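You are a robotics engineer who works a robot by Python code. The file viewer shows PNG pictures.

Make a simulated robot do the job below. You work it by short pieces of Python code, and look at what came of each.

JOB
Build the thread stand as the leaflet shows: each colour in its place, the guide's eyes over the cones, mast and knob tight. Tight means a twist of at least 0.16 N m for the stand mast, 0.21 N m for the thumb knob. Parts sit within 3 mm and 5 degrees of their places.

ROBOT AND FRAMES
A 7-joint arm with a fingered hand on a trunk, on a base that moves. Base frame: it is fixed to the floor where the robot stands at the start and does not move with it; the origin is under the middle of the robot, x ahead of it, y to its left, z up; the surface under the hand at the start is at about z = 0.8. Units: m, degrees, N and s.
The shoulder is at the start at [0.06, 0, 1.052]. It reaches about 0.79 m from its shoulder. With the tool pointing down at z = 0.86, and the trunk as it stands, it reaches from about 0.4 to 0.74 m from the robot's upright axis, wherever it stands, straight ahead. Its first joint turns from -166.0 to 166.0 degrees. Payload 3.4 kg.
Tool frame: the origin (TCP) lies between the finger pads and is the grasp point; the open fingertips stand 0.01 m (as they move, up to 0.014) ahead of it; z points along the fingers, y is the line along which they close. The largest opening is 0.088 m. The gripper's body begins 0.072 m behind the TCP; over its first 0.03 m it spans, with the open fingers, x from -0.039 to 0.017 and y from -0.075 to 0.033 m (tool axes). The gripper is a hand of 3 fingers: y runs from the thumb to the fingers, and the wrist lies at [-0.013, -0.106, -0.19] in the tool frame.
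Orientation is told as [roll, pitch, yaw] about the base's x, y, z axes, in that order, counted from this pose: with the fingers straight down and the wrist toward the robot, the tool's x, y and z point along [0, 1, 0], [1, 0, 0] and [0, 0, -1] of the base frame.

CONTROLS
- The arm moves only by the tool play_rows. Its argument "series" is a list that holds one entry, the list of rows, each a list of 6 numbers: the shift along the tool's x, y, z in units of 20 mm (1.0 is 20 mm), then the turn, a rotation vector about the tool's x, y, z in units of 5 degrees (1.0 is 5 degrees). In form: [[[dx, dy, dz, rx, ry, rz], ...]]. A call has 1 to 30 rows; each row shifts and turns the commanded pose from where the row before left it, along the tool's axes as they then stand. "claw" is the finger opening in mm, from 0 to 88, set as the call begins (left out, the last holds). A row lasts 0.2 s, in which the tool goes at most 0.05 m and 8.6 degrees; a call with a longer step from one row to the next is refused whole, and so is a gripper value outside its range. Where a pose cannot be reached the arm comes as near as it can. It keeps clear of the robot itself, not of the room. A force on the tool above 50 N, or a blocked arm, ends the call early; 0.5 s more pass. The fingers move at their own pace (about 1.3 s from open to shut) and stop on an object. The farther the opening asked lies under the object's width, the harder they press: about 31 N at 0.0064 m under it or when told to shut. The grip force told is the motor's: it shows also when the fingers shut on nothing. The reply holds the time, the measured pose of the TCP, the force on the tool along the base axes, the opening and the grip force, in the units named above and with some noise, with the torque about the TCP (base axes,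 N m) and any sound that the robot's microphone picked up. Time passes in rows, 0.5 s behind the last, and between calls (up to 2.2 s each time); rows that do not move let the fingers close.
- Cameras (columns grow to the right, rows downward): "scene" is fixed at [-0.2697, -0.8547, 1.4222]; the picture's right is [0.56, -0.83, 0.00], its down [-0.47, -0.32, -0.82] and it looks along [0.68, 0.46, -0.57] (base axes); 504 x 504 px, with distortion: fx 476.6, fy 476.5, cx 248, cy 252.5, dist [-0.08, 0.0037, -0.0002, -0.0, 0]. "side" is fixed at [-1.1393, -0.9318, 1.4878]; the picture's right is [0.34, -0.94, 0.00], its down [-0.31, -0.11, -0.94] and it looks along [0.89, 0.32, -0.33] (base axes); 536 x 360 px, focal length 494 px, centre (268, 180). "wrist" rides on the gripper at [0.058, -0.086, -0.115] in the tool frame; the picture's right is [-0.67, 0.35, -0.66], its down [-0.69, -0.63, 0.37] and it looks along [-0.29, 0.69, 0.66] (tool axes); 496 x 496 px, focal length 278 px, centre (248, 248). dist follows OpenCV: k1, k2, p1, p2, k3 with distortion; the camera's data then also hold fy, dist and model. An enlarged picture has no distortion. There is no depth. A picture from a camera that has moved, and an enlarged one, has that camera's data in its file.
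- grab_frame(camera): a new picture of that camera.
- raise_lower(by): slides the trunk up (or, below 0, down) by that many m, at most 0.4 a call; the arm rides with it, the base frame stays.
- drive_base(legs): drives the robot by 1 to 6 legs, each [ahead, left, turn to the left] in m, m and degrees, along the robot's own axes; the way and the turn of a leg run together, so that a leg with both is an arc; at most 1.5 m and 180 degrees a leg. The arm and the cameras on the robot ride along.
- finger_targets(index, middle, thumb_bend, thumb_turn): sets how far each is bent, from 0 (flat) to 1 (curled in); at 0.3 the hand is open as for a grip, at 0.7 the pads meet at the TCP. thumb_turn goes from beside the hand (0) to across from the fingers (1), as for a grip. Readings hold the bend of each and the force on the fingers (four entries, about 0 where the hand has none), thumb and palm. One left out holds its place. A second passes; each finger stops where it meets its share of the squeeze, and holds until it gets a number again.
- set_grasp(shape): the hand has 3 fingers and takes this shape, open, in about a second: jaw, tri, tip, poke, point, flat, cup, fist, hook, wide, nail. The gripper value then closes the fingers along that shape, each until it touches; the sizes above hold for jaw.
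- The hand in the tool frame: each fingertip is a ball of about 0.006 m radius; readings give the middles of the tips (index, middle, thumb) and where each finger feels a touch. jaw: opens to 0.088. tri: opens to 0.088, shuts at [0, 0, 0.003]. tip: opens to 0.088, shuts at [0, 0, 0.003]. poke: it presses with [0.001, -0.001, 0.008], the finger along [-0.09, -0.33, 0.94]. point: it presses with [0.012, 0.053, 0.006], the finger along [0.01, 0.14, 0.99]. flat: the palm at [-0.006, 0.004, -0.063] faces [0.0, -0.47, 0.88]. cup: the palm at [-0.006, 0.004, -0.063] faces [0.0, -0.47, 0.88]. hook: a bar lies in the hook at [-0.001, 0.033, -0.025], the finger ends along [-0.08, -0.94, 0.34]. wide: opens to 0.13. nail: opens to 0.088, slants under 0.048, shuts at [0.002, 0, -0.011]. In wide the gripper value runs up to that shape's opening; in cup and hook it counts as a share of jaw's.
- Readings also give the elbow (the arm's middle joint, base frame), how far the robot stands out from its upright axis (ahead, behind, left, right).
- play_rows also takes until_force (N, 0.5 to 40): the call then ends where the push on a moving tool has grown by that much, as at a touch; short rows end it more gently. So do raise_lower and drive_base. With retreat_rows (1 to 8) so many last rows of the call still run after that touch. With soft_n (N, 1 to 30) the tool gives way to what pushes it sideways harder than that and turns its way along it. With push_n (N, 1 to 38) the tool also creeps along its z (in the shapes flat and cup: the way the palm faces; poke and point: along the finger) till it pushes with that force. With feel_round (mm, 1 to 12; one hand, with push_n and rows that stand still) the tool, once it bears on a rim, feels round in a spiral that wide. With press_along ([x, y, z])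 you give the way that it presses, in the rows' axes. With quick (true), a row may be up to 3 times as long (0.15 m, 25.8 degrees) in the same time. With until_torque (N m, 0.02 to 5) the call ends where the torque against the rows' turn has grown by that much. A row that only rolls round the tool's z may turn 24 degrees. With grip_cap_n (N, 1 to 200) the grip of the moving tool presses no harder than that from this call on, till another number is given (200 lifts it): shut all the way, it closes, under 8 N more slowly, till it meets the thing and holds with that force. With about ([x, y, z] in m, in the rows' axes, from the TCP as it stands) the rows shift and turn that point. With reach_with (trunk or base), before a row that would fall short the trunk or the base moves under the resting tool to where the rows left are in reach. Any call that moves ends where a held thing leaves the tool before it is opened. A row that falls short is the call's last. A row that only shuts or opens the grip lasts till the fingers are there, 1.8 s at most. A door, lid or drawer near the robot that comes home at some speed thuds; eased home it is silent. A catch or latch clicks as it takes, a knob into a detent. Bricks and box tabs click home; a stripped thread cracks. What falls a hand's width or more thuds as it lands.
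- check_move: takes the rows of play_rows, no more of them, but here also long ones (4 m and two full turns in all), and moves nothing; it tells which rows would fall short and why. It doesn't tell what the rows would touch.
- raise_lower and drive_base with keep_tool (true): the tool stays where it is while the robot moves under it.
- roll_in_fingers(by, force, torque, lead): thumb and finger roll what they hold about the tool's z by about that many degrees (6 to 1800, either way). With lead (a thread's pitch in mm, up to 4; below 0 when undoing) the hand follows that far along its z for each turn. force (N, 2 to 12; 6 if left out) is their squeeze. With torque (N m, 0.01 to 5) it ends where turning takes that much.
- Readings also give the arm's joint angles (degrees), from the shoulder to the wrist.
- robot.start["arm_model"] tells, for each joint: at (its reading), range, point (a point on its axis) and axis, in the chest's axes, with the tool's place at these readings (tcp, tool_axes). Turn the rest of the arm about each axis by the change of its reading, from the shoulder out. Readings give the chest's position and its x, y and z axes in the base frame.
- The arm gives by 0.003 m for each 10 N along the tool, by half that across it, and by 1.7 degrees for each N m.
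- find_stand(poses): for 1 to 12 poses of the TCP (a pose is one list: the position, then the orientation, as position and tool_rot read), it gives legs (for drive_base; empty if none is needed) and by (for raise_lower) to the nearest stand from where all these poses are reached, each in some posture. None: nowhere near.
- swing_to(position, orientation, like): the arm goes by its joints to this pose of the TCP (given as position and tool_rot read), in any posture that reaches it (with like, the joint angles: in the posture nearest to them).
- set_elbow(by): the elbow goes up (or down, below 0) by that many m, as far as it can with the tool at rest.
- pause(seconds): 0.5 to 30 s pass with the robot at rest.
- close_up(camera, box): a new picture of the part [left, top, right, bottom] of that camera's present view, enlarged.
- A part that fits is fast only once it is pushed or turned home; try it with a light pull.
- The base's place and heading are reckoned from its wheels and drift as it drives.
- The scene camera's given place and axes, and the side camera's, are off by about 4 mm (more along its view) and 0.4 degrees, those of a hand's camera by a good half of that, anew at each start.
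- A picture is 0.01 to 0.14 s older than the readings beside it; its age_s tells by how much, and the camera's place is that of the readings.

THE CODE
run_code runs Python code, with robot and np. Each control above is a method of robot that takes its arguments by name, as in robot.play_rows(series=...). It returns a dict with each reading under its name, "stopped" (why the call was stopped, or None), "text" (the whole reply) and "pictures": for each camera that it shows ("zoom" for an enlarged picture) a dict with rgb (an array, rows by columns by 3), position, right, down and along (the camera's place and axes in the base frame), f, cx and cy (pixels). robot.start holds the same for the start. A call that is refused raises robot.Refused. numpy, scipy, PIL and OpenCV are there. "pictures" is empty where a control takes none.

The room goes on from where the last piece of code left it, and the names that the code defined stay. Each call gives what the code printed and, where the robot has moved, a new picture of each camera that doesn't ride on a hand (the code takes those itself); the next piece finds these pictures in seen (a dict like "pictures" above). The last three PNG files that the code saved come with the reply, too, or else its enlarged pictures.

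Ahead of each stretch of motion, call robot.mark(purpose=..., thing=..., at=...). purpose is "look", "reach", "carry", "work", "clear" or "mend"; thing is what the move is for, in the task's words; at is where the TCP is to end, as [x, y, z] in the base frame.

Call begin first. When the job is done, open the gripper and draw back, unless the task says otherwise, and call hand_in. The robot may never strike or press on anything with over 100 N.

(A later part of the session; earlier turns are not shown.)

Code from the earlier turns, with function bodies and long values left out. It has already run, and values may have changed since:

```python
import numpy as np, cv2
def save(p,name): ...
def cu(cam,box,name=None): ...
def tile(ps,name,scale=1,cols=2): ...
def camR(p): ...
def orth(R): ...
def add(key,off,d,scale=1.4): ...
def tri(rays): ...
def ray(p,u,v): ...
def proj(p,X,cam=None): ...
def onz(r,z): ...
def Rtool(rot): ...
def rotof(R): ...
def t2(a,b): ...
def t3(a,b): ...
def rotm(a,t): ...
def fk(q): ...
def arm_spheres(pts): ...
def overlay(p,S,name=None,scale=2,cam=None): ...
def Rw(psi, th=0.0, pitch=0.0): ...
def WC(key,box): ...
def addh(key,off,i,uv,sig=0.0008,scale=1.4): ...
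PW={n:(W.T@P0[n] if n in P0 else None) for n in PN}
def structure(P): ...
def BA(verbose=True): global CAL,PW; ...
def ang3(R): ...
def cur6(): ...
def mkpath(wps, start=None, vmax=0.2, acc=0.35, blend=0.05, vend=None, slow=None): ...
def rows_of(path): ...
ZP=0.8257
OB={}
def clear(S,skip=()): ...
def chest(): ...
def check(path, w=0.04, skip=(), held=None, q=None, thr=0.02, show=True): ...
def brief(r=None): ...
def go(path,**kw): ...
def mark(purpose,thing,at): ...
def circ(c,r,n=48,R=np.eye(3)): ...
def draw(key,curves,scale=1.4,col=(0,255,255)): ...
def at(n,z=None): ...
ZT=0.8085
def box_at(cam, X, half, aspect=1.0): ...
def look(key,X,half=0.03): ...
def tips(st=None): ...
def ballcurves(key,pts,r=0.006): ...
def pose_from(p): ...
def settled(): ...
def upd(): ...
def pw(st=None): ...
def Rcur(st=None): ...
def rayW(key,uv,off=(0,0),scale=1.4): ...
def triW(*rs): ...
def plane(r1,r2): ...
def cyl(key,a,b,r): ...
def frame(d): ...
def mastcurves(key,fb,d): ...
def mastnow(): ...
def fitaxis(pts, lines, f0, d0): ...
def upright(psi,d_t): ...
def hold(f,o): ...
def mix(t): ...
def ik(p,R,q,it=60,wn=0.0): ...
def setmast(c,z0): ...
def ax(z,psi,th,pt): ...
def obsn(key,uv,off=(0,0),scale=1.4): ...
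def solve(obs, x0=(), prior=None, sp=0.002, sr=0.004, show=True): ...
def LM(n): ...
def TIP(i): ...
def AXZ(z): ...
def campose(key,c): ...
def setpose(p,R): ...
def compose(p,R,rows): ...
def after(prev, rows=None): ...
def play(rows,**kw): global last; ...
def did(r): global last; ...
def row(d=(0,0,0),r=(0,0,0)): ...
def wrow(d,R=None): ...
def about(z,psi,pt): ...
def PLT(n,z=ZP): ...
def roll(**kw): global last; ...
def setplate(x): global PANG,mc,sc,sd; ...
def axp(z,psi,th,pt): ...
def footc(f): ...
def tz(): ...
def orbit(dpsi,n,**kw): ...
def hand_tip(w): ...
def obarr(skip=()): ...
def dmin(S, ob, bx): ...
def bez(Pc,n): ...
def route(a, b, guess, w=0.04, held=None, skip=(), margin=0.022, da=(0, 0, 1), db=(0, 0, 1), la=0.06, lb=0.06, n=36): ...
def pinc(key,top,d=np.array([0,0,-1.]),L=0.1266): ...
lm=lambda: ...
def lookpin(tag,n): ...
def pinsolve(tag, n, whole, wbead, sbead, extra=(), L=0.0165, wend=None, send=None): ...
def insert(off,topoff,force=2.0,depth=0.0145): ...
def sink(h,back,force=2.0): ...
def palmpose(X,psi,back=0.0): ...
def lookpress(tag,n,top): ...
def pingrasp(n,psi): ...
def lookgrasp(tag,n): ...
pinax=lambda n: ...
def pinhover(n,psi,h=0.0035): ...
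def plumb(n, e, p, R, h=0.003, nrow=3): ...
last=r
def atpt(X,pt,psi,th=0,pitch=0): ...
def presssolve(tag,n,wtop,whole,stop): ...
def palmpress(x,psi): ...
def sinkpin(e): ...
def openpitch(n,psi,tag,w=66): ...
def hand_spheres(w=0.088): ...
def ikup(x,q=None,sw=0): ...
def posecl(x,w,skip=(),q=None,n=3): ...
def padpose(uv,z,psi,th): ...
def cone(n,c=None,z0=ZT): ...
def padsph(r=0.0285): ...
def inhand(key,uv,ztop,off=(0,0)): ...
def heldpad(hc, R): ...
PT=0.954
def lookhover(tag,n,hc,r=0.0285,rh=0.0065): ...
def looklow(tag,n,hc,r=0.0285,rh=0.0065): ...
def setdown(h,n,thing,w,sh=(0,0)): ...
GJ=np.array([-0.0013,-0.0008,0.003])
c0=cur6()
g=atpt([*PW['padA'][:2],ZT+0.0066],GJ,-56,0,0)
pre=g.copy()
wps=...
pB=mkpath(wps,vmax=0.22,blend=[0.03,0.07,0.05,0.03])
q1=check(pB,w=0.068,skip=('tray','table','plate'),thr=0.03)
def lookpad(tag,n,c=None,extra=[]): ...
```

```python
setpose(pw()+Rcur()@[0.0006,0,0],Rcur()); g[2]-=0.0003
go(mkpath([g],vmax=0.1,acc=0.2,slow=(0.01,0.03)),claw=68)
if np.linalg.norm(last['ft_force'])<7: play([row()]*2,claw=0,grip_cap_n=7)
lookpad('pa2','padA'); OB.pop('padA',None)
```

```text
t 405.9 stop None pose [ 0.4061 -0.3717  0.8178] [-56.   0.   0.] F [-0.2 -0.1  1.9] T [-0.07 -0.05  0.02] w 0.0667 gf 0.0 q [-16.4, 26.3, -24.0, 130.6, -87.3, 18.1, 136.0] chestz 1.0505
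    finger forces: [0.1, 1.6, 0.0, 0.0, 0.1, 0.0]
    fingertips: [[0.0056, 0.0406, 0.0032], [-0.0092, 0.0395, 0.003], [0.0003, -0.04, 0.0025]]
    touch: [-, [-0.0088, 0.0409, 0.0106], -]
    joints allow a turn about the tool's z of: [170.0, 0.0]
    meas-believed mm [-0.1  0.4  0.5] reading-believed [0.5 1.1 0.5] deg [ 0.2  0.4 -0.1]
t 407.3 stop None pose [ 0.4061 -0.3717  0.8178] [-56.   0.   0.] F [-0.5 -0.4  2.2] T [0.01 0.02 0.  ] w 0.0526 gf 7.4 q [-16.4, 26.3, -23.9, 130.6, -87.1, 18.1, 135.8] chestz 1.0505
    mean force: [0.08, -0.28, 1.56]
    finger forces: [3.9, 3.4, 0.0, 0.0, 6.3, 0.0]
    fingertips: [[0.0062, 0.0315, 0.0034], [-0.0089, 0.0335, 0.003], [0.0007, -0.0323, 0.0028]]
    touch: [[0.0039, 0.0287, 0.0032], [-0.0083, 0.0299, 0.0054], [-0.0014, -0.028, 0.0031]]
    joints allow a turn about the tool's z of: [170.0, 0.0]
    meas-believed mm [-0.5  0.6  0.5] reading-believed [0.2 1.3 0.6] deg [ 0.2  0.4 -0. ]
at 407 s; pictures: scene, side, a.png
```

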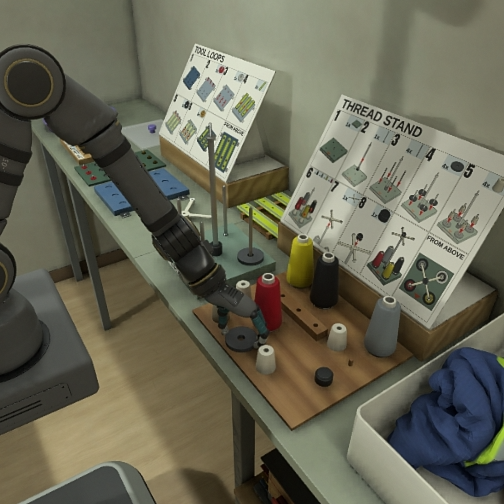

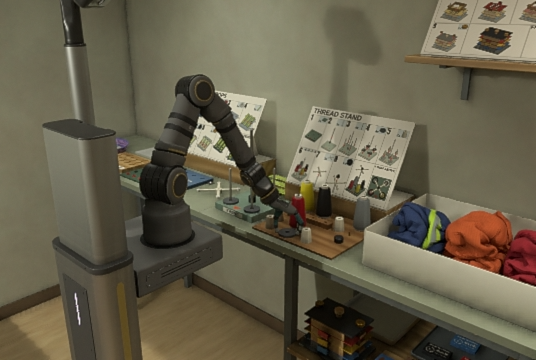

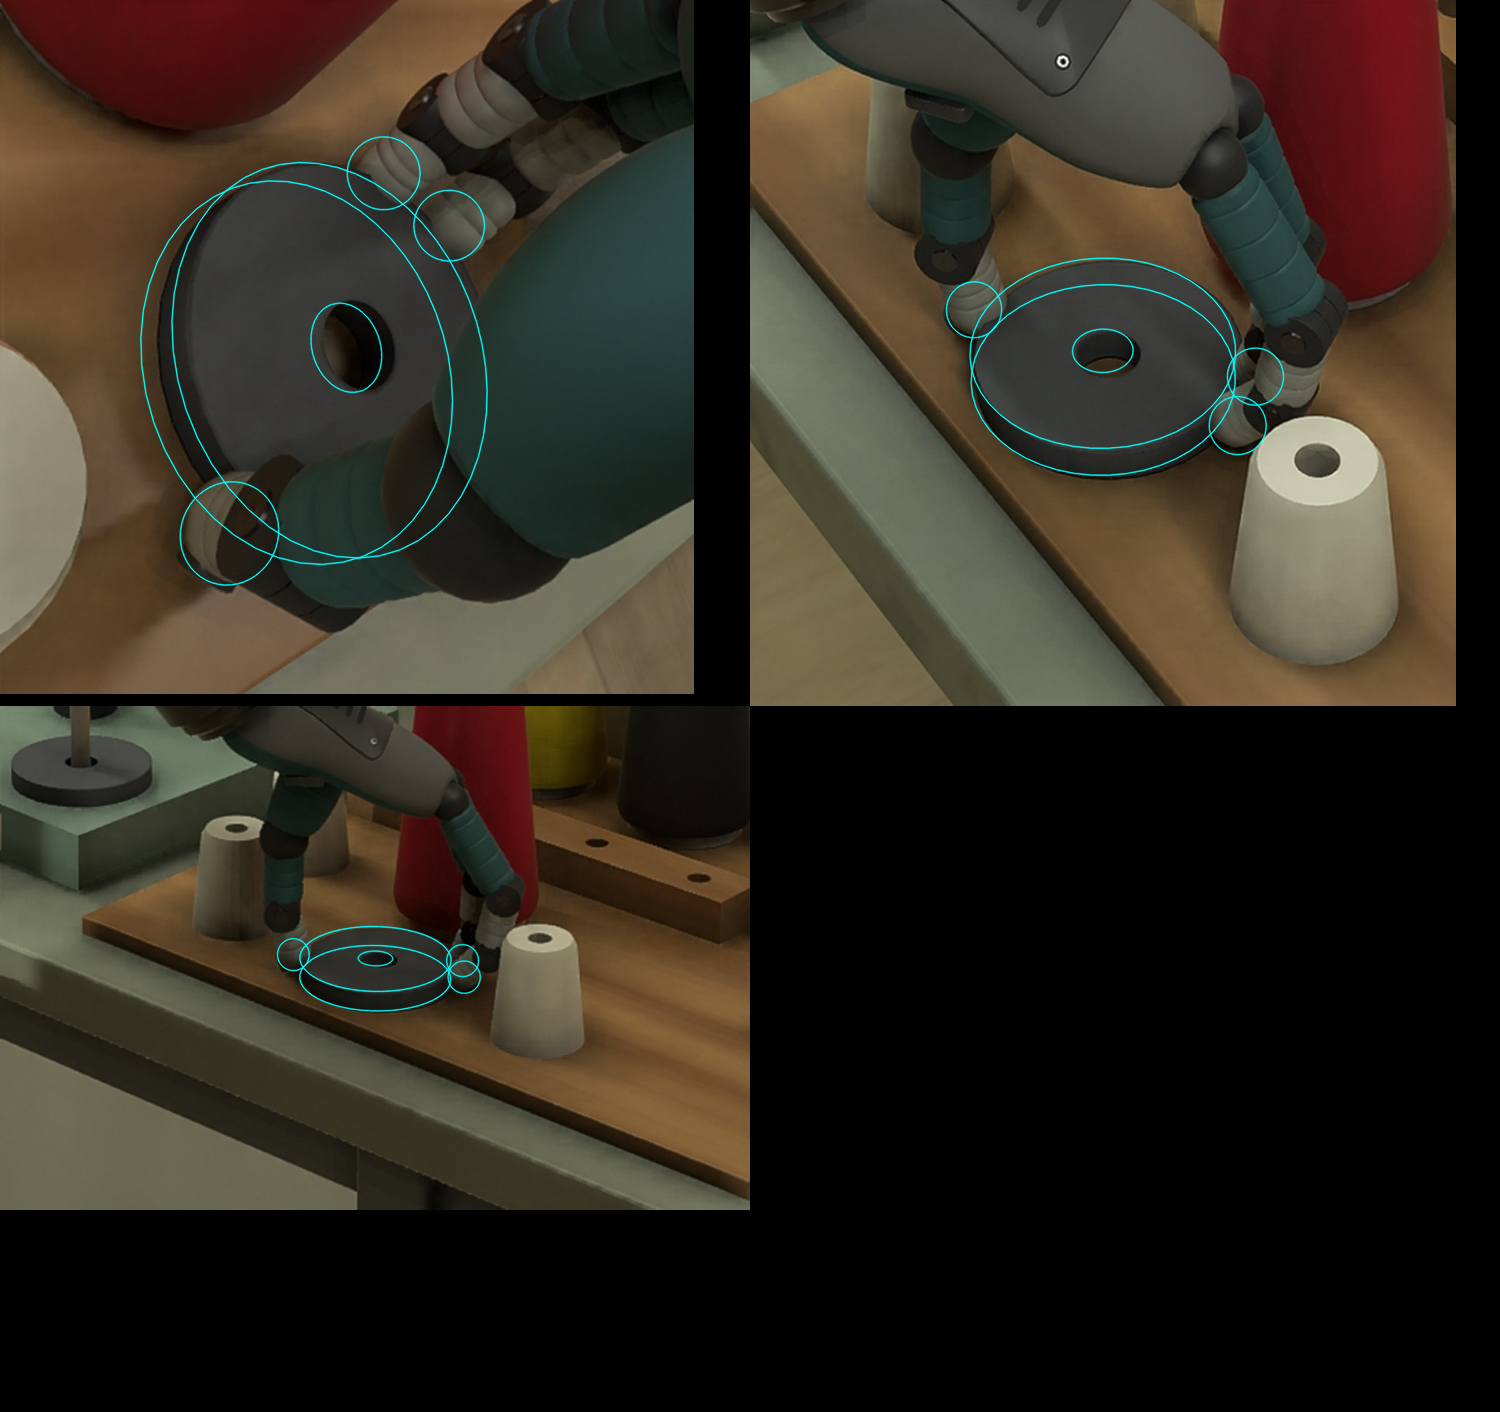

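```python
hc=inhand('w_pa2',(359,346),0.8166-0.0005); print(hc*1000)
c0=cur6(); mid=hc+[0,0,0.004]   # middle of the hole
hv=atpt([*PW['BL'][:2],PT+0.004+0.009],mid,-82,8); m1=atpt([*PW['BL'][:2],PT-0.012],mid,-83,10); m2=atpt([*PW['BL'][:2],PT-0.058],mid,-86,21); dn=atpt([*PW['BL'][:2],ZP+0.004+0.0115],mid,-86,21)
wps=[[c0[0],c0[1],0.96,-56,0,0],[0.415,-0.26,0.995,-50,0,0],[0.415,-0.12,0.995,-52,0,0],[0.47,-0.055,0.995,-68,3,0],[hv[0]-0.002,hv[1]+0.002,0.992,-82,8,0],hv]
pB=mkpath(wps,vmax=0.2,acc=0.25,blend=[0.05,0.06,0.05,0.05,0.018],slow=(0.01,0.04)); print(np.round(pB,3))
q1=check(pB,w=0.055,held=heldpad(hc,Rcur()),skip=('tray','table'),thr=0.035)
p2=mkpath([m1,m2,dn],start=hv,vmax=0.08,acc=0.15,blend=0.01); print(np.round(p2,4)); check(p2,w=0.066,q=q1,thr=0.04)
print(robot.check_move(series=[rows_of(pB)+rows_of(np.array([hv,m2,dn]))])['text'])
```

```text
[-3.1556  1.1239  1.7   ]
[[  0.406  -0.372   0.818 -56.      0.      0.   ]
 [  0.406  -0.372   0.823 -56.      0.      0.   ]
 [  0.406  -0.372   0.837 -56.      0.      0.   ]
 [  0.406  -0.372   0.861 -56.      0.      0.   ]
 [  0.406  -0.372   0.895 -56.      0.      0.   ]
 [  0.406  -0.37    0.928 -55.905   0.      0.   ]
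 [  0.407  -0.359   0.952 -55.337   0.      0.   ]
 [  0.409  -0.339   0.969 -54.252   0.      0.   ]
 [  0.411  -0.308   0.98  -52.604   0.      0.   ]
 [  0.413  -0.271   0.989 -51.217   0.      0.   ]
 [  0.415  -0.232   0.994 -50.675   0.      0.   ]
 [  0.415  -0.192   0.995 -50.965   0.      0.   ]
 [  0.416  -0.154   0.995 -51.679   0.034   0.   ]
 [  0.421  -0.124   0.995 -53.696   0.349   0.   ]
 [  0.433  -0.099   0.995 -57.311   0.998   0.   ]
 [  0.451  -0.078   0.995 -62.53    1.986   0.   ]
 [  0.472  -0.065   0.995 -67.664   3.188   0.   ]
 [  0.497  -0.063   0.994 -72.632   4.675   0.   ]
 [  0.521  -0.068   0.993 -76.98    6.207   0.   ]
 [  0.539  -0.073   0.992 -80.071   7.311   0.   ]
 [  0.549  -0.076   0.986 -81.718   7.899   0.   ]
 [  0.552  -0.077   0.978 -81.995   7.998   0.   ]
 [  0.552  -0.078   0.973 -82.      8.      0.   ]]
rows 22 ikerr 0.0 qend [-44  55 -30  49 -14  85 111] margin 16.0 {'mast': (9, 17), 'H:red': (9, 0), 'adC': (14, 0), 'H:pBL': (16, 21), 'red': (18, 0), 'adA': (24, 0), 'pBL': (26, 21), 'H:adC': (28, 0), 'H:pFL': (28, 15), 'H:adA': (30, 0), 'H:pFR': (30, 10), 'pFR': (32, 11), 'H:mast': (32, 17), 'mcol': (34, 17)}
[[  0.5521  -0.0779   0.9731 -82.       8.       0.    ]
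 [  0.5521  -0.0779   0.9705 -82.1028   8.2057   0.    ]
 [  0.552   -0.0779   0.9628 -82.4113   8.8226   0.    ]
 [  0.5519  -0.078    0.9505 -82.9313   9.971    0.    ]
 [  0.5517  -0.078    0.9396 -83.5611  12.0574   0.    ]
 [  0.5514  -0.078    0.9299 -84.1966  14.3876   0.    ]
 [  0.5512  -0.0781   0.9202 -84.8321  16.7179   0.    ]
 [  0.551   -0.0781   0.9106 -85.4671  19.0461   0.    ]
 [  0.5508  -0.0781   0.9011 -85.9075  20.6607   0.    ]
 [  0.5508  -0.0781   0.8882 -86.      21.       0.    ]
 [  0.5508  -0.0781   0.8728 -86.      21.       0.    ]
 [  0.5508  -0.0781   0.8589 -86.      21.       0.    ]
 [  0.5508  -0.0781   0.8505 -86.      21.       0.    ]
 [  0.5508  -0.0781   0.8477 -86.      21.       0.    ]]
rows 13 ikerr 0.0 qend [-66  75 -63  69  21  60 117] margin 30.0 {'pBL': (6, 9), 'plate': (9, 12), 'mast': (19, 8), 'mfoot': (22, 12), 'pFL': (23, 11), 'table': (34, 12), 'padBR': (36, 12)}
every row is in reach
fingertips at the last pose, as now bent (base frame): [[0.473, -0.317, 0.848], [0.46, -0.313, 0.843], [0.489, -0.254, 0.846]]
at 407 s; pictures: scene, side
```

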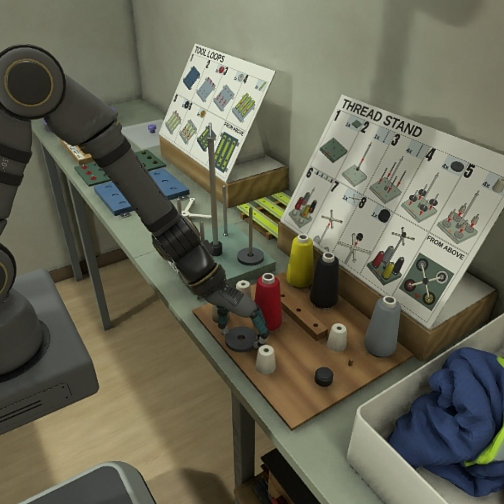

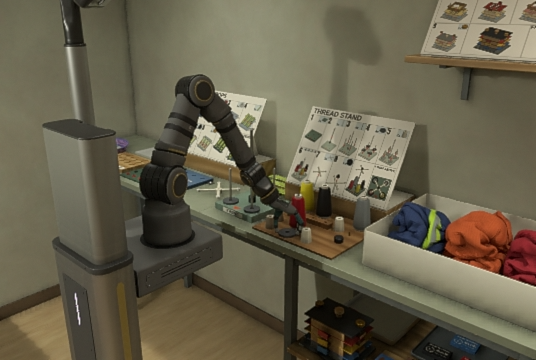

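```python
wps=[[c0[0],c0[1],0.96,-56,0,0],[0.415,-0.26,0.995,-50,0,0],[0.412,-0.11,0.995,-52,0,0],[0.475,-0.033,0.995,-66,3,0],[0.535,-0.052,0.994,-78,7,0],[hv[0]-0.001,hv[1]+0.002,0.99,-82,8,0],hv]
pB=mkpath(wps,vmax=0.2,acc=0.25,blend=[0.05,0.06,0.05,0.04,0.03,0.015],slow=(0.01,0.04))
q1=check(pB,w=0.055,held=heldpad(hc,Rcur()),skip=('tray','table'),thr=0.035)
def lookhover(tag,n,hc,r=0.0285,rh=0.0065,Rp=None):
    c=pw()+Rcur()@hc; top=np.r_[PW[n][:2],PT]; Rp=np.eye(3) if Rp is None else Rp
    look('w_'+tag,c,0.04); look('s_'+tag,top+[0,0,0.01],0.035); look('d_'+tag,top+[0,0,0.01],0.03)
    cv=[circ(c,r,R=Rp),circ(c,rh,R=Rp)]
    tile([draw(k,cv+pinc(k,top,np.array([0,0,-1.]))+ballcurves(k,tips())) for k in('w_'+tag,'s_'+tag,'d_'+tag)],'a.png')
mark('carry','pad',dn); go(pB); lookhover('pa3','BL',hc,Rp=Rcur())
```

```text
rows 23 ikerr 0.0 qend [-45  55 -32  49 -12  85 111] margin 16.0 {'H:red': (9, 0), 'adC': (14, 0), 'H:pBL': (16, 22), 'red': (18, 0), 'mast': (22, 14), 'adA': (24, 0), 'pBL': (26, 22), 'H:adC': (28, 0), 'H:pFL': (29, 15), 'H:adA': (30, 0), 'H:pFR': (30, 10), 'pFR': (32, 11)}
t 412.7 stop None pose [ 0.5521 -0.0779  0.9731] [-82.   8.   0.] F [-0.7  0.1 -0.8] T [0.01 0.01 0.04] w 0.0511 gf 6.9 q [-31.1, 51.1, 0.1, 49.8, -36.9, 88.4, 119.8] chestz 1.0505
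    finger forces: [4.5, 2.8, 0.1, 0.0, 6.2, 0.1]
    fingertips: [[0.0039, 0.0317, 0.0041], [-0.0093, 0.0328, 0.0039], [0.001, -0.0305, 0.0016]]
    touch: [[0.0027, 0.0278, 0.0035], [-0.0081, 0.029, 0.0031], [-0.0014, -0.0274, 0.0016]]
    joints allow a turn about the tool's z of: [10.0, -200.0]
    meas-believed mm [-1.8  0.2  0.5] reading-believed [-1.2  1.5  2.4] deg [0.3 0.4 0. ]
at 413 s; pictures: scene, side, a.png
```

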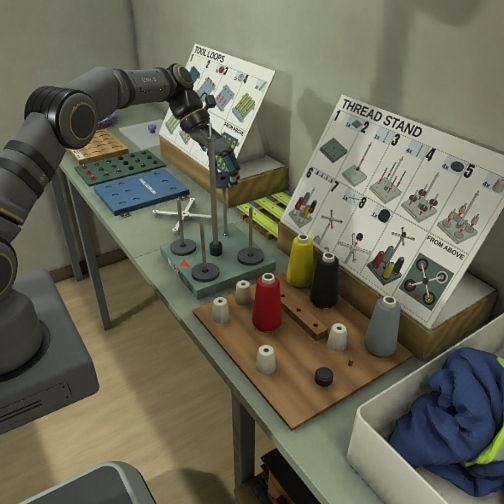

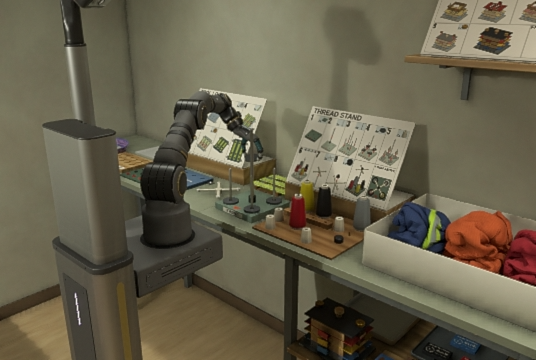

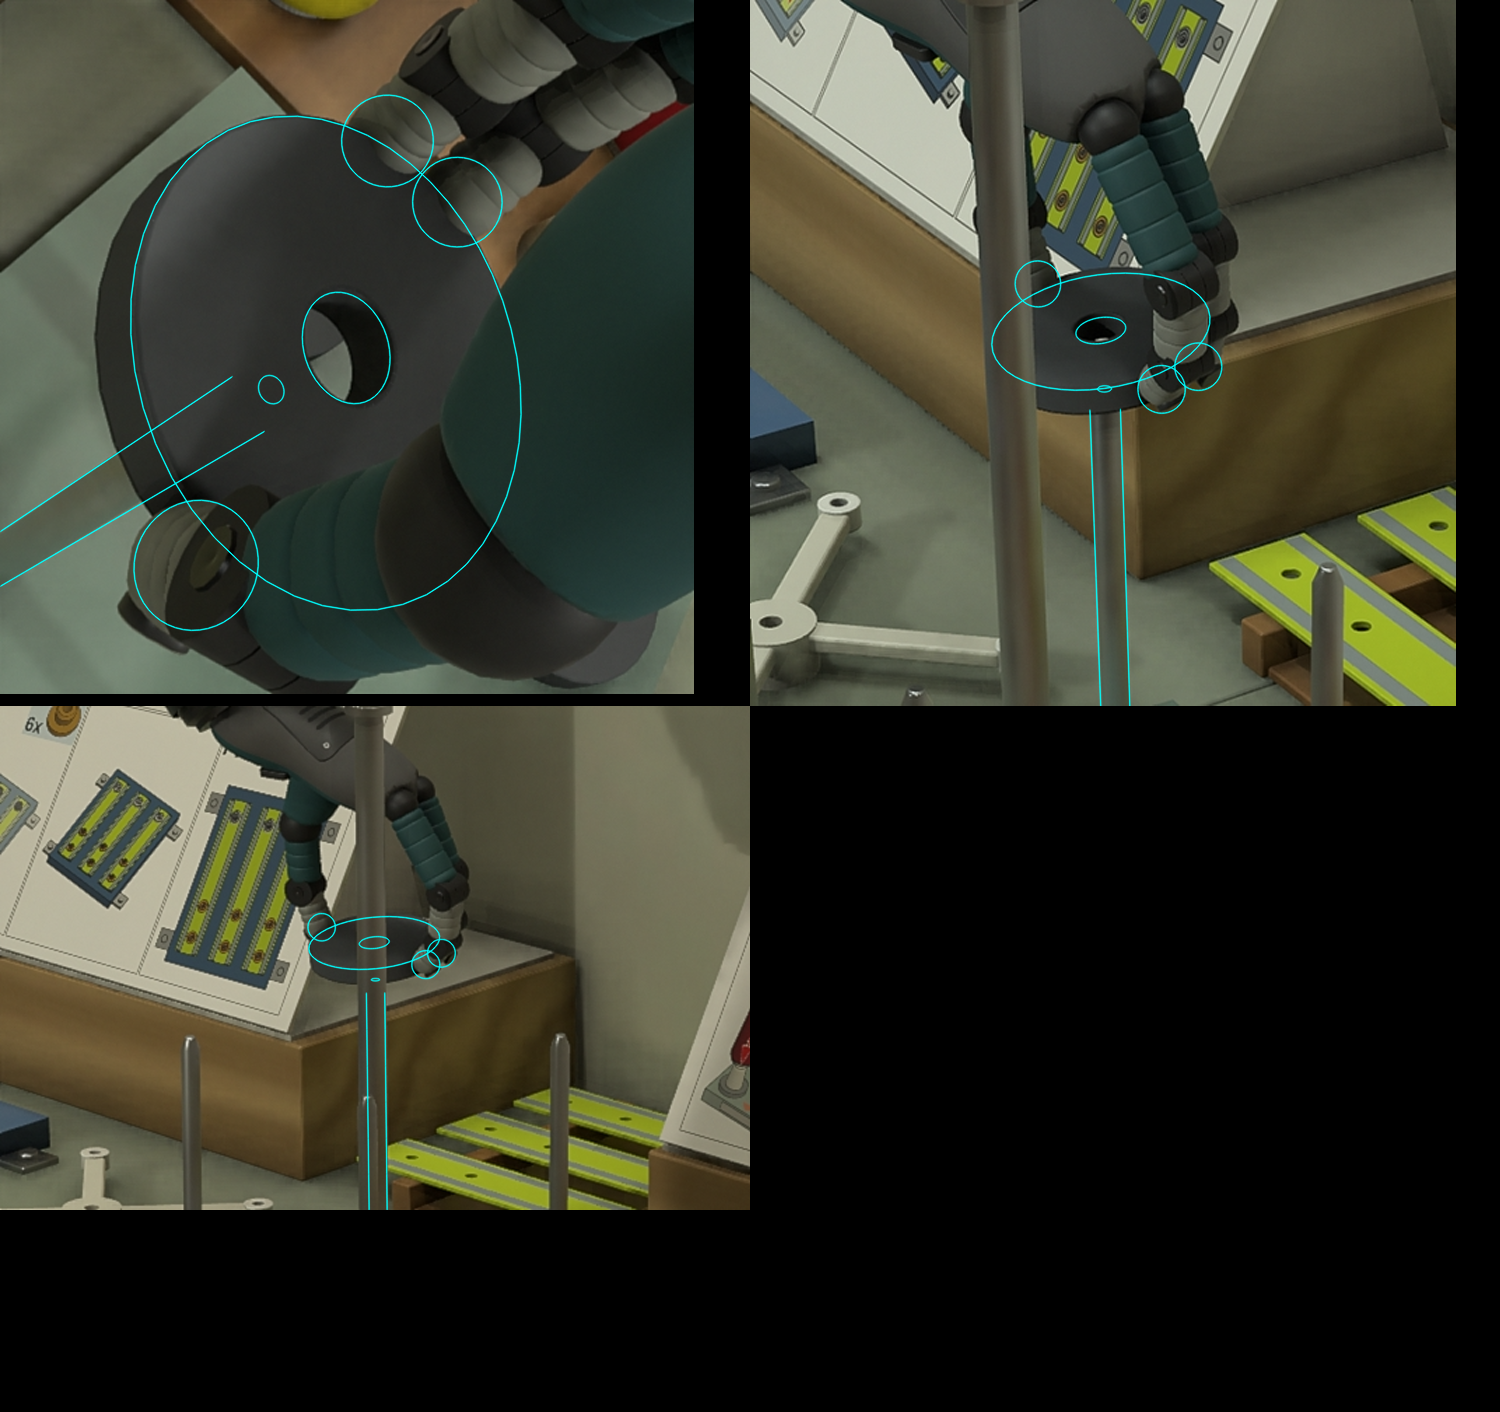

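```python
setpose(pw()+[-0.0006,0,0],Rcur())
p2=mkpath([m1,m2,dn],vmax=0.075,acc=0.15,blend=0.01); go(p2)
def looklow(tag,n,hc,r=0.0285,rh=0.0065,Rp=None):
    c=pw()+Rcur()@hc; top=np.r_[PW[n][:2],PT]; Rp=np.eye(3) if Rp is None else Rp
    look('w_'+tag,c,0.04); look('s_'+tag,c,0.035); look('d_'+tag,c,0.03); look('s_'+tag+'h',top-[0,0,0.04],0.06)
    cv=[circ(c,r,R=Rp),circ(c,rh,R=Rp)]
    tile([draw(k,cv+pinc(k,top,np.array([0,0,-1.]))+ballcurves(k,tips())) for k in('w_'+tag,'s_'+tag,'d_'+tag,'s_'+tag+'h')],'a.png')
looklow('pa4','BL',hc,Rp=Rcur())
```

```text
t 415.7 stop None pose [ 0.5508 -0.0781  0.8477] [-86.  21.   0.] F [ 0.4 -0.1  0. ] T [0.   0.   0.01] w 0.0504 gf 7.1 q [-36.4, 55.0, -5.5, 70.2, -42.1, 64.5, 148.2] chestz 1.0505
    finger forces: [4.2, 2.5, 0.0, 0.1, 6.4, 0.0]
    fingertips: [[0.0049, 0.0321, 0.0035], [-0.009, 0.0332, 0.0032], [0.0015, -0.0319, 0.0023]]
    touch: [[0.004, 0.0277, 0.0031], [-0.0078, 0.0292, 0.003], [-0.0016, -0.0273, 0.0022]]
    joints allow a turn about the tool's z of: [60.0, -90.0]
    meas-believed mm [0.3 1.  1.4] reading-believed [0.8 0.9 0.7] deg [0.2 0.6 0.3]
at 416 s; pictures: scene, side, a.png
```

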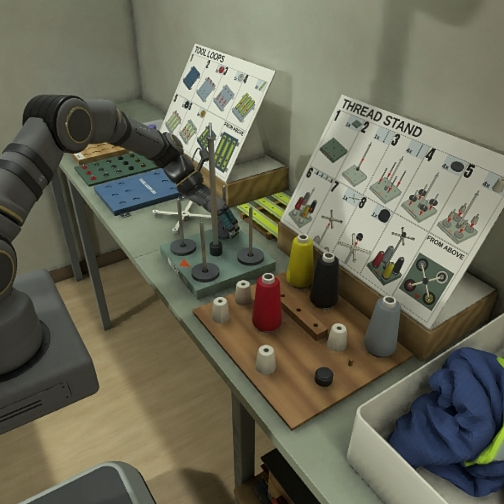

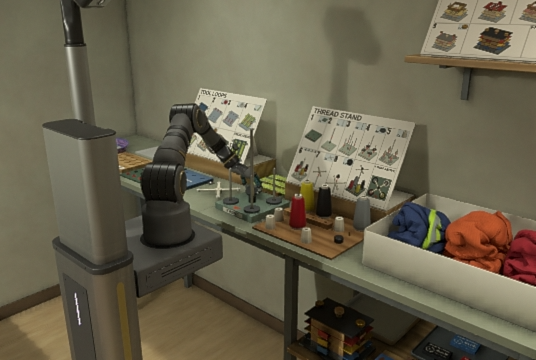

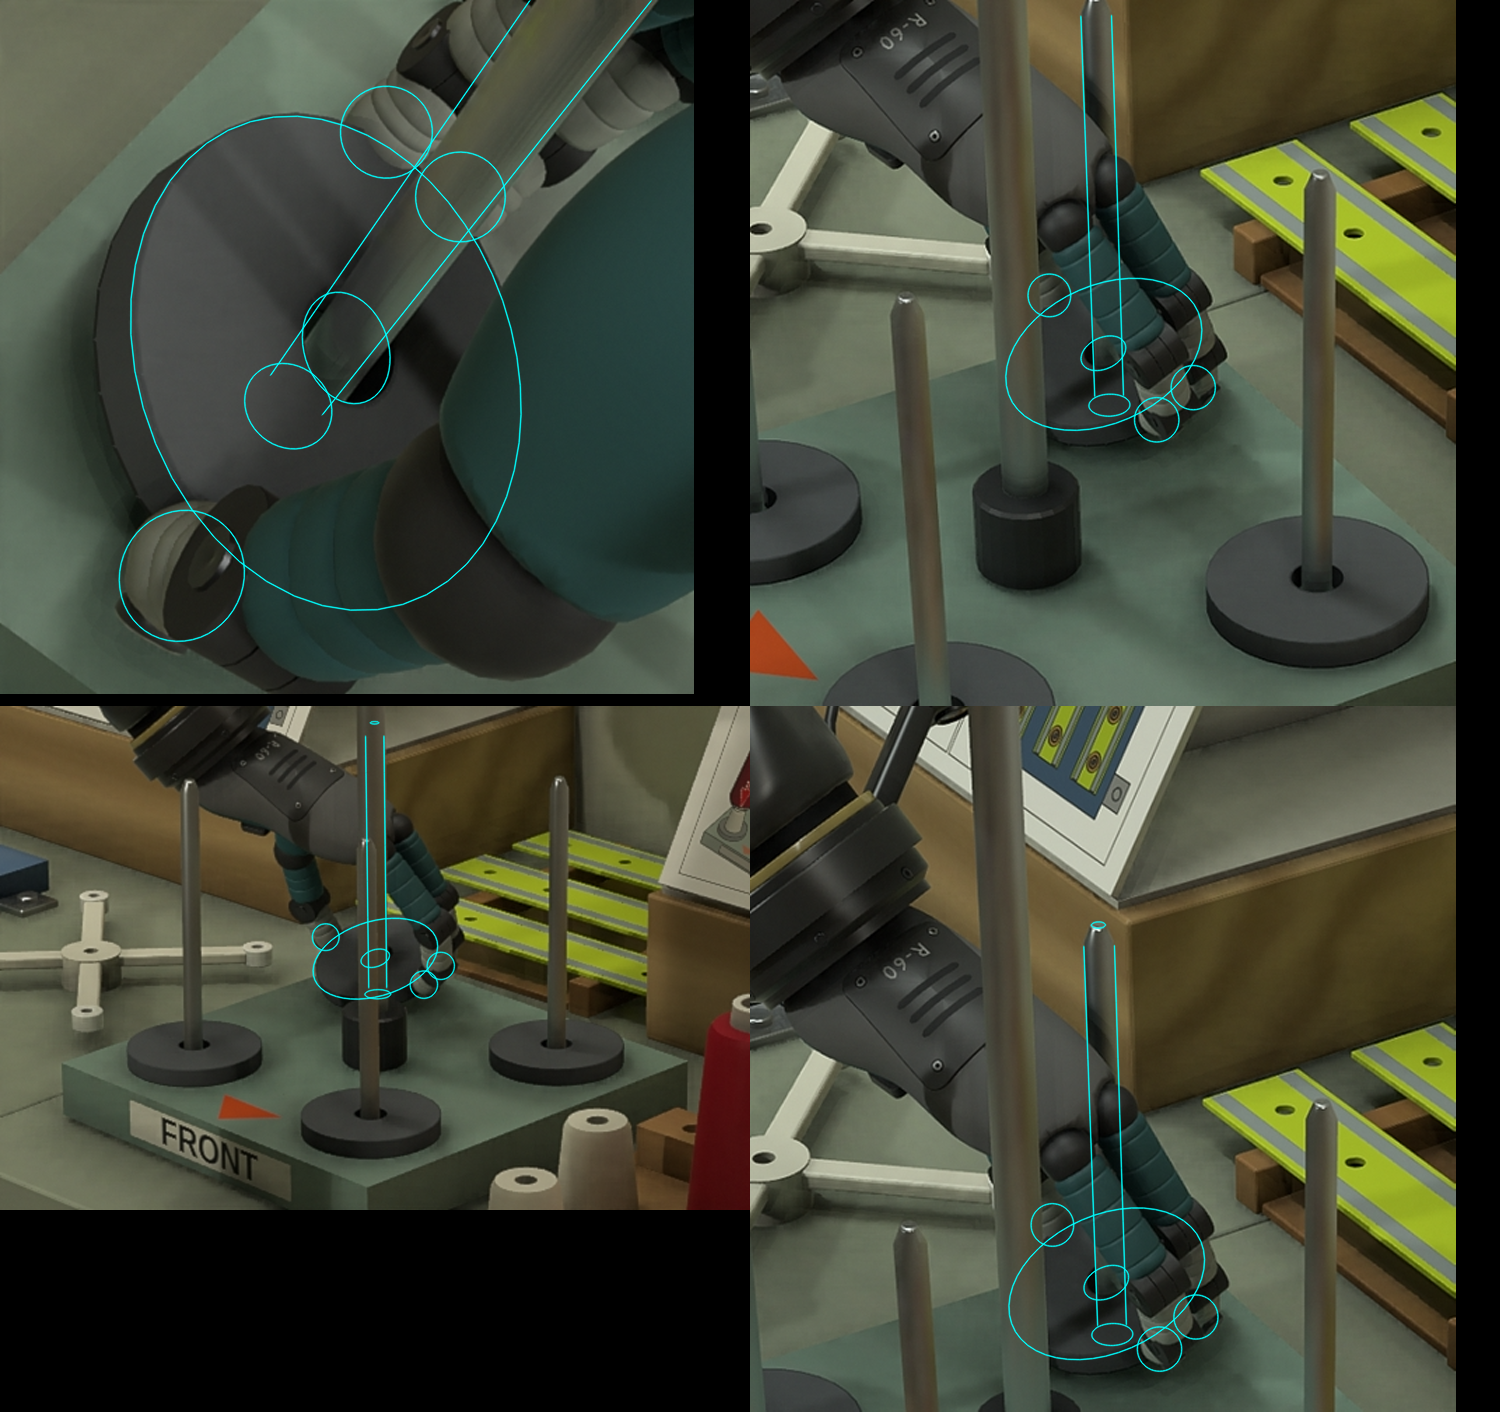

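```python
mark('clear','pad',pw()); play([wrow([0,0,-0.002]),row(),row()],claw=66)
OB['padBL']=(*PW['BL'][:2],ZP,ZP+0.008,0.0285,0.0285)
lookpad('pa5',None,PW['BL']+[0,0,0.008])
```

```text
t 416.8 stop None pose [ 0.5508 -0.0781  0.8457] [-86.  21.   0.] F [-0.1 -0.6  0.2] T [-0.02  0.02  0.  ] w 0.0658 gf 0.0 q [-36.5, 55.4, -5.5, 69.9, -42.1, 64.4, 148.3] chestz 1.0505
    mean force: [-0.07, -0.09, -0.05]
    finger forces: [0.0, 0.0, 0.0, 0.0, 0.1, 0.0]
    fingertips: [[0.0049, 0.0398, 0.0031], [-0.0105, 0.0395, 0.0033], [0.0004, -0.039, 0.0028]]
    joints allow a turn about the tool's z of: [60.0, -90.0]
    meas-believed mm [-0.4  0.1  1.7] reading-believed [1.3 0.2 0.9] deg [0.2 0.5 0.2]
at 417 s; pictures: scene, side, a.png
```

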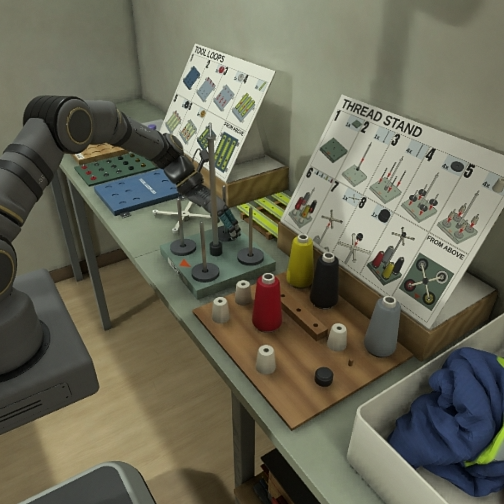

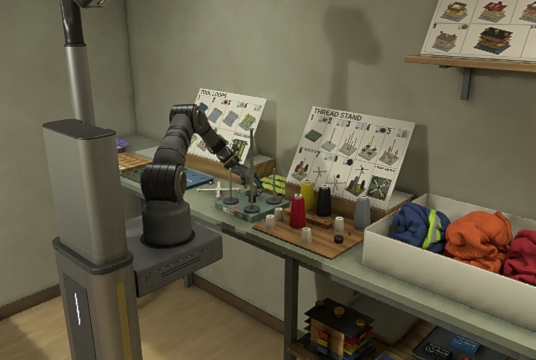

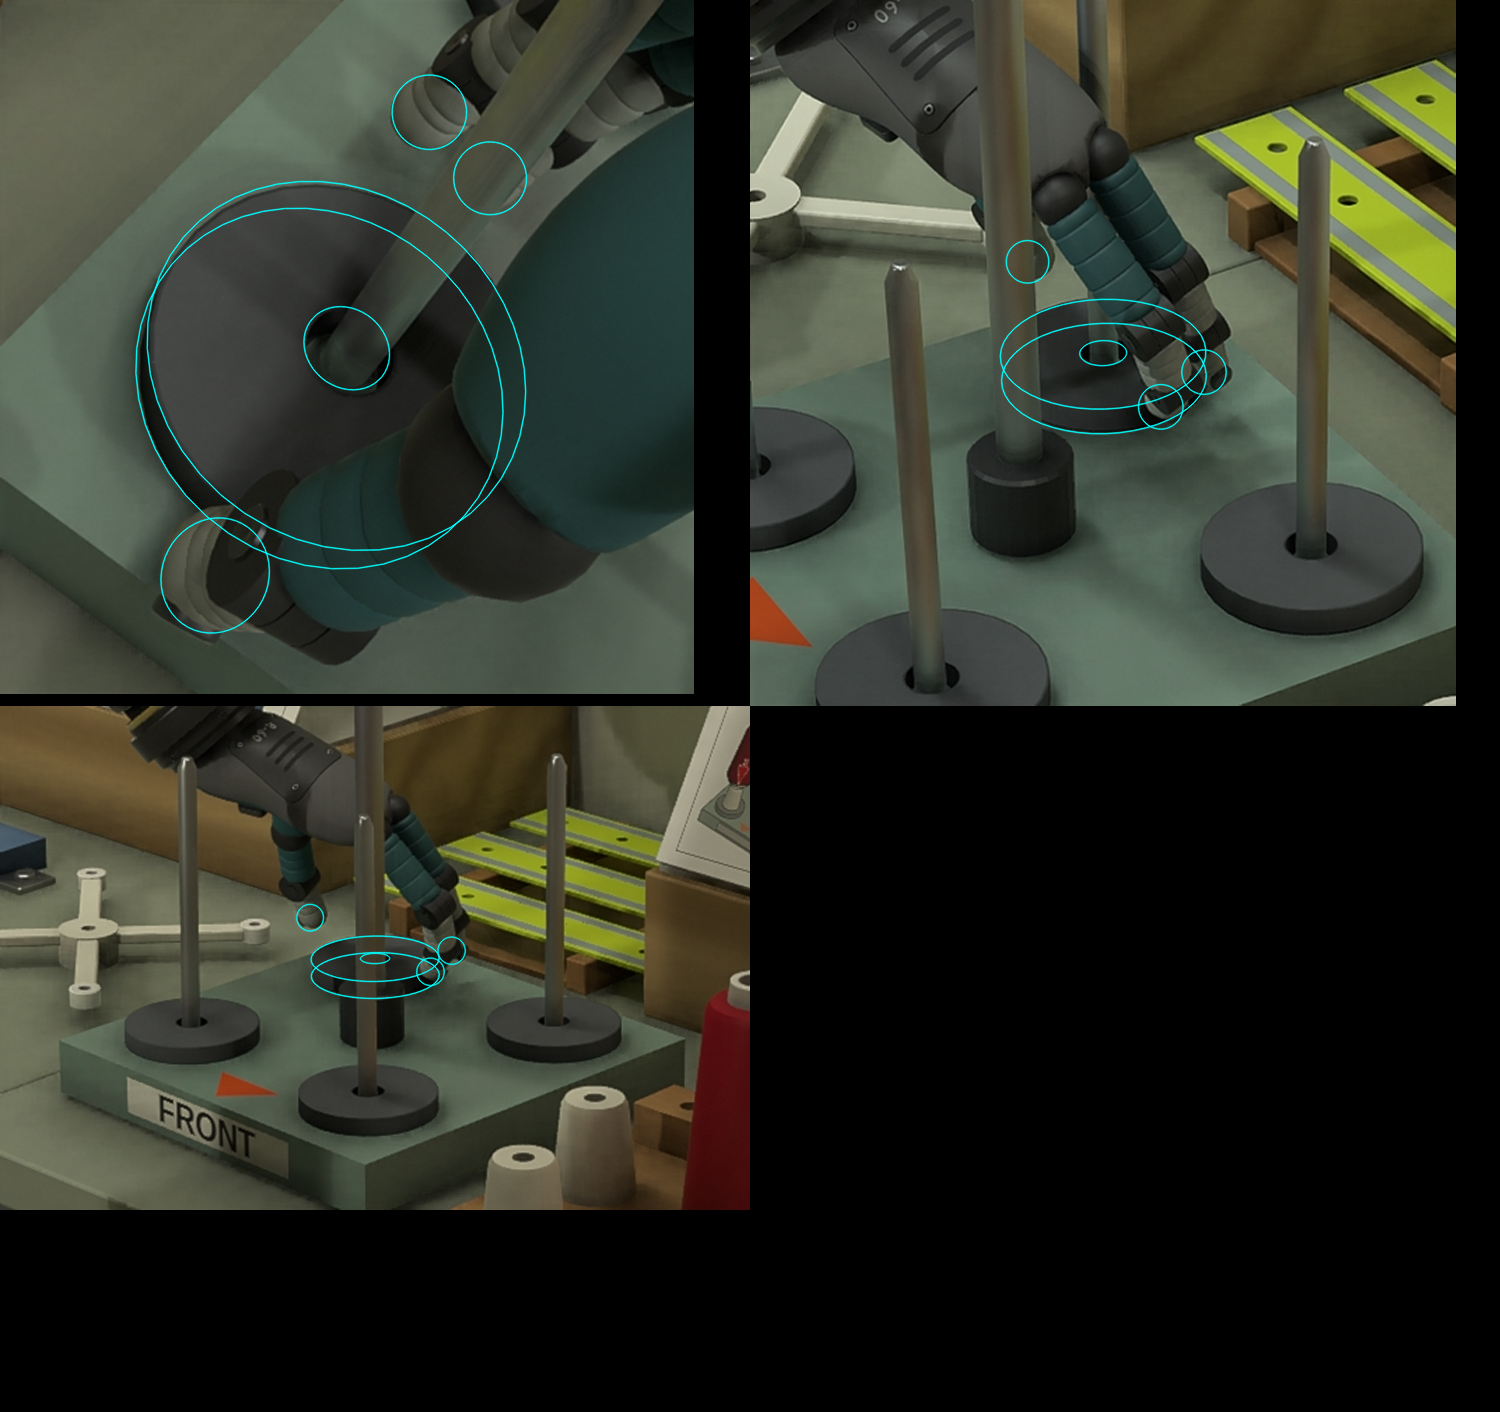

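```python
TH=22; GA=np.array([-0.001,-0.0008,0.003])
for n in('adA','adB','adC','adD'):
    print(n)
    for psi in range(-105,76,15):
        x=atpt([*PW[n][:2],0.8484-0.011],GA,psi,TH,0); c=posecl(x,0.044,(n,))
        if c[0][1]>5: q,e=ikup(x); print('  ',psi,posecl(x,0.044,(n,),q),np.round(q).astype(int),round(e,3))
for n in('FL','BL','BR','FR'):
    print(n)
    for psi in range(-105,76,15):
        x=atpt([*PW[n][:2],0.8737-0.011],GA,psi,TH,0); c=posecl(x,0.04,('p'+n,))
        if c[0][1]>10:
            q,e=ikup(x); x2=x.copy(); x2[2]=0.99; q2,e2=ikup(x2); print('  ',psi,posecl(x,0.04,(),q,4),np.round(q).astype(int),np.round(q2).astype(int),round(e+e2,3))
```

```text
adA
   -105 [('pFR', 12), ('tray', 20), ('table', 26)] [-14  27   0 125 -61  50 176] 0.0
   -90 [('pFR', 13), ('tray', 20), ('table', 26)] [-12  22   0 133 -76  42 176] 0.0
   -75 [('tray', 20), ('table', 26), ('red', 28)] [ -8  19   0 139 -97  34 180] 0.0
   -60 [('tray', 20), ('red', 22), ('table', 26)] [  -1   16    0  144 -125   28  189] 0.0
   -45 [('red', 19), ('tray', 20), ('table', 26)] [   7   15    0  145 -161   23  204] 0.0
   -30 [('red', 15), ('tray', 20), ('adB', 26)] [  15   16    0  144  159   23 -135] 0.0
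   -15 [('red', 9), ('adB', 20), ('tray', 20)] [  22   19    0  139  123   26 -118] 0.0
   0 [('red', 10), ('adB', 14), ('tray', 20)] [  26   22    0  133   96   32 -107] 0.0
   15 [('adB', 10), ('red', 12), ('tray', 20)] [  28   27    0  125   77   40 -102] 0.0
   30 [('adB', 7), ('red', 10), ('tray', 20)] [  28   32    0  116   63   49 -101] 0.0
adB
   -75 [('pFR', 7), ('red', 9), ('plate', 20)] [-10  27   0 124 -85  35 168] 0.0
adC
   -105 [('tray', 20), ('table', 26), ('red', 37)] [ 12  26   0 125 -80  39 170] 0.0
   -90 [('tray', 20), ('table', 26), ('red', 46)] [  17   23    0  131 -101   30  174] 0.0
   -75 [('tray', 20), ('table', 26), ('knob', 50)] [  23   21    0  134 -131   22  187] 0.0
   -60 [('tray', 20), ('table', 26), ('knob', 48)] [  39   21    9  134 -164   19  199] 0.015
   -45 [('tray', 20), ('table', 26), ('knob', 44)] [  37   23    0  132  141   20 -122] 0.0
   -30 [('tray', 20), ('table', 26), ('knob', 41)] [  42   26    0  126  106   26 -104] 0.0
   -15 [('tray', 20), ('table', 26), ('knob', 42)] [ 45  30   0 119  83  34 -96] 0.0
   0 [('tray', 20), ('table', 26), ('knob', 46)] [ 46  35   0 110  68  44 -94] 0.0
   15 [('tray', 20), ('table', 26), ('red', 48)] [ 46  40   0 100  56  54 -94] 0.0
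   30 [('tray', 20), ('table', 26), ('red', 41)] [ 45  45   0  90  47  64 -96] 0.0
   45 [('tray', 20), ('table', 26), ('red', 37)] [  43   51    0   80   40   74 -100] 0.0
   60 [('tray', 20), ('table', 26), ('red', 34)] [  40   57    0   69   33   84 -105] 0.0
   75 [('tray', 20), ('table', 26), ('red', 28)] [  37   62    0   60   27   92 -112] 0.0
adD
   -90 [('red', 6), ('holder', 8), ('peg', 11)] [ 15  43   0  94 -71  32 142] 0.0
   -75 [('holder', 8), ('peg', 12), ('gry', 17)] [ 19  40   0  99 -85  19 141] 0.0
   -60 [('holder', 8), ('gry', 9), ('peg', 17)] [  24   40    0  100 -109    7  150] 0.0
FL
   -105 [('pFL', 9), ('padFL', 20), ('plate', 28), ('mfoot', 44)] [-41  44   0  87 -37  76 171] [-41  31   0  83 -36  90 161] 0.0
   -90 [('pFL', 9), ('padFL', 20), ('plate', 28), ('mfoot', 38)] [-42  38   0  98 -45  66 166] [-42  24   0  94 -41  79 153] 0.0
   -75 [('pFL', 9), ('padFL', 20), ('plate', 28), ('mfoot', 34)] [-41  32   0 108 -55  55 163] [-41  17   0 104 -47  68 145] 0.0
   -60 [('pFL', 9), ('padFL', 20), ('plate', 28), ('mast', 30)] [-39  27   0 117 -67  44 160] [-40  10   0 113 -51  55 137] 0.0
   -45 [('pFL', 9), ('padFL', 20), ('mast', 25), ('plate', 28)] [-36  23   0 124 -82  33 160] [-36   5  -1 119 -54  42 125] 0.0
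   -30 [('pFL', 9), ('padFL', 20), ('mast', 22), ('mfoot', 27)] [ -31   20    0  128 -103   23  164] [-33   1  -3 124 -52  28 109] 0.0
   -15 [('pFL', 9), ('mast', 16), ('padFL', 20), ('mfoot', 27)] [ -24   19    0  130 -141   13  185] [-18   0   6 125 -32  16  75] 0.0
   0 [('pFL', 9), ('mast', 17), ('padFL', 20), ('pFR', 27)] [ -18   20    0  129  150   12 -123] [-21   1  -3 124  24  15   4] 0.0
BL
   -105 [('pBL', 9), ('mast', 16), ('padBL', 20), ('mfoot', 27)] [-33  64   0  49 -39  86 155] [-33  56   0  42 -39  98 145] 0.0
   -90 [('pBL', 9), ('mast', 17), ('padBL', 20), ('pFL', 27)] [-33  54   0  68 -45  71 151] [-33  44   0  63 -42  82 140] 0.0
   75 [('pBL', 9), ('mast', 14), ('pBR', 17), ('padBL', 20)] [ -5  74   0  32  42  82 -71] [ -7  72 -16  14  58  98 -59] 0.012
BR
   -15 [('pBR', 9), ('mast', 14), ('pFR', 17), ('padBR', 20)] [ -2  31   0 110 112   7 -86] [ -2  15   0 106  21  18   6] 0.0
   0 [('pBR', 9), ('padBR', 20), ('plate', 28), ('pFR', 30)] [  2  34   0 105  82  19 -70] [  2  19   0 101  43  29 -28] 0.0
   15 [('pBR', 9), ('padBR', 20), ('plate', 28), ('pFR', 32)] [  6  38   0  97  68  32 -70] [  6  25   0  93  48  42 -44] 0.0
   30 [('pBR', 9), ('padBR', 20), ('plate', 28), ('yel', 36)] [  7  44   0  87  59  45 -72] [  7  32   0  82  47  55 -54] 0.0
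   45 [('pBR', 9), ('padBR', 20), ('yel', 24), ('plate', 28)] [  8  51   0  74  51  58 -75] [  8  40   0  69  45  69 -61] 0.0
   60 [('pBR', 9), ('yel', 15), ('padBR', 20), ('plate', 28)] [  7  60   0  58  45  72 -78] [  7  50   0  52  43  84 -67] 0.0
   75 [('pBR', 9), ('yel', 14), ('padBR', 20), ('plate', 28)] [  6  72   0  35  40  88 -80] [ -2  78 -80  14 119 113 -67] 0.0
FR
   -105 [('pFR', 9), ('mast', 14), ('pFL', 17), ('padFR', 20)] [-29  32   0 107 -45  64 171] [-29  17   0 103 -41  78 157] 0.0
   -90 [('pFR', 9), ('padFR', 20), ('plate', 28), ('pFL', 30)] [-29  27   0 117 -56  54 167] [-29  10   0 112 -46  68 149] 0.0
   -75 [('pFR', 9), ('padFR', 20), ('plate', 28), ('pFL', 32)] [-27  22   0 125 -68  44 165] [-28   4  -1 120 -52  56 140] 0.0
   -60 [('pFR', 9), ('padFR', 20), ('plate', 28), ('pFL', 44)] [-23  18   0 132 -84  34 166] [-22  -2   1 127 -55  43 128] 0.0
   -45 [('pFR', 9), ('padFR', 20), ('plate', 28), ('adB', 47)] [ -18   15    0  136 -107   24  171] [-17  -6   0 131 -54  29 112] 0.0
   -30 [('pFR', 9), ('padFR', 20), ('plate', 28), ('adB', 49)] [ -11   14    0  138 -145   16  190] [-10  -8   0 133 -36  16  79] 0.0
   -15 [('pFR', 9), ('padFR', 20), ('plate', 28), ('mfoot', 44)] [  -3   15    0  137  157   15 -130] [ -3  -7   0 132  24  14   4] 0.0
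   0 [('pFR', 9), ('padFR', 20), ('plate', 28), ('mfoot', 38)] [   3   17    0  133  113   21 -103] [  3  -3   1 128  51  25 -37] 0.0
   15 [('pFR', 9), ('padFR', 20), ('plate', 28), ('mfoot', 34)] [  7  21   0 126  88  30 -93] [  6   3  -1 122  55  38 -54] 0.0
   30 [('pFR', 9), ('padFR', 20), ('plate', 28), ('mast', 30)] [  9  26   0 118  71  40 -91] [  9   9   0 114  53  50 -64] 0.0
   45 [('pFR', 9), ('padFR', 20), ('mast', 25), ('plate', 28)] [  9  31   0 109  60  50 -91] [  9  16   0 105  49  62 -72] 0.0
   60 [('pFR', 9), ('padFR', 20), ('mast', 22), ('mfoot', 27)] [  9  37   0  99  50  60 -94] [  9  23   0  95  45  73 -79] 0.0
   75 [('pFR', 9), ('mast', 16), ('padFR', 20), ('mfoot', 27)] [  7  43   0  89  43  70 -98] [  7  30   0  85  40  83 -86] 0.0
at 417 s; pictures: none, as the robot has not moved
```

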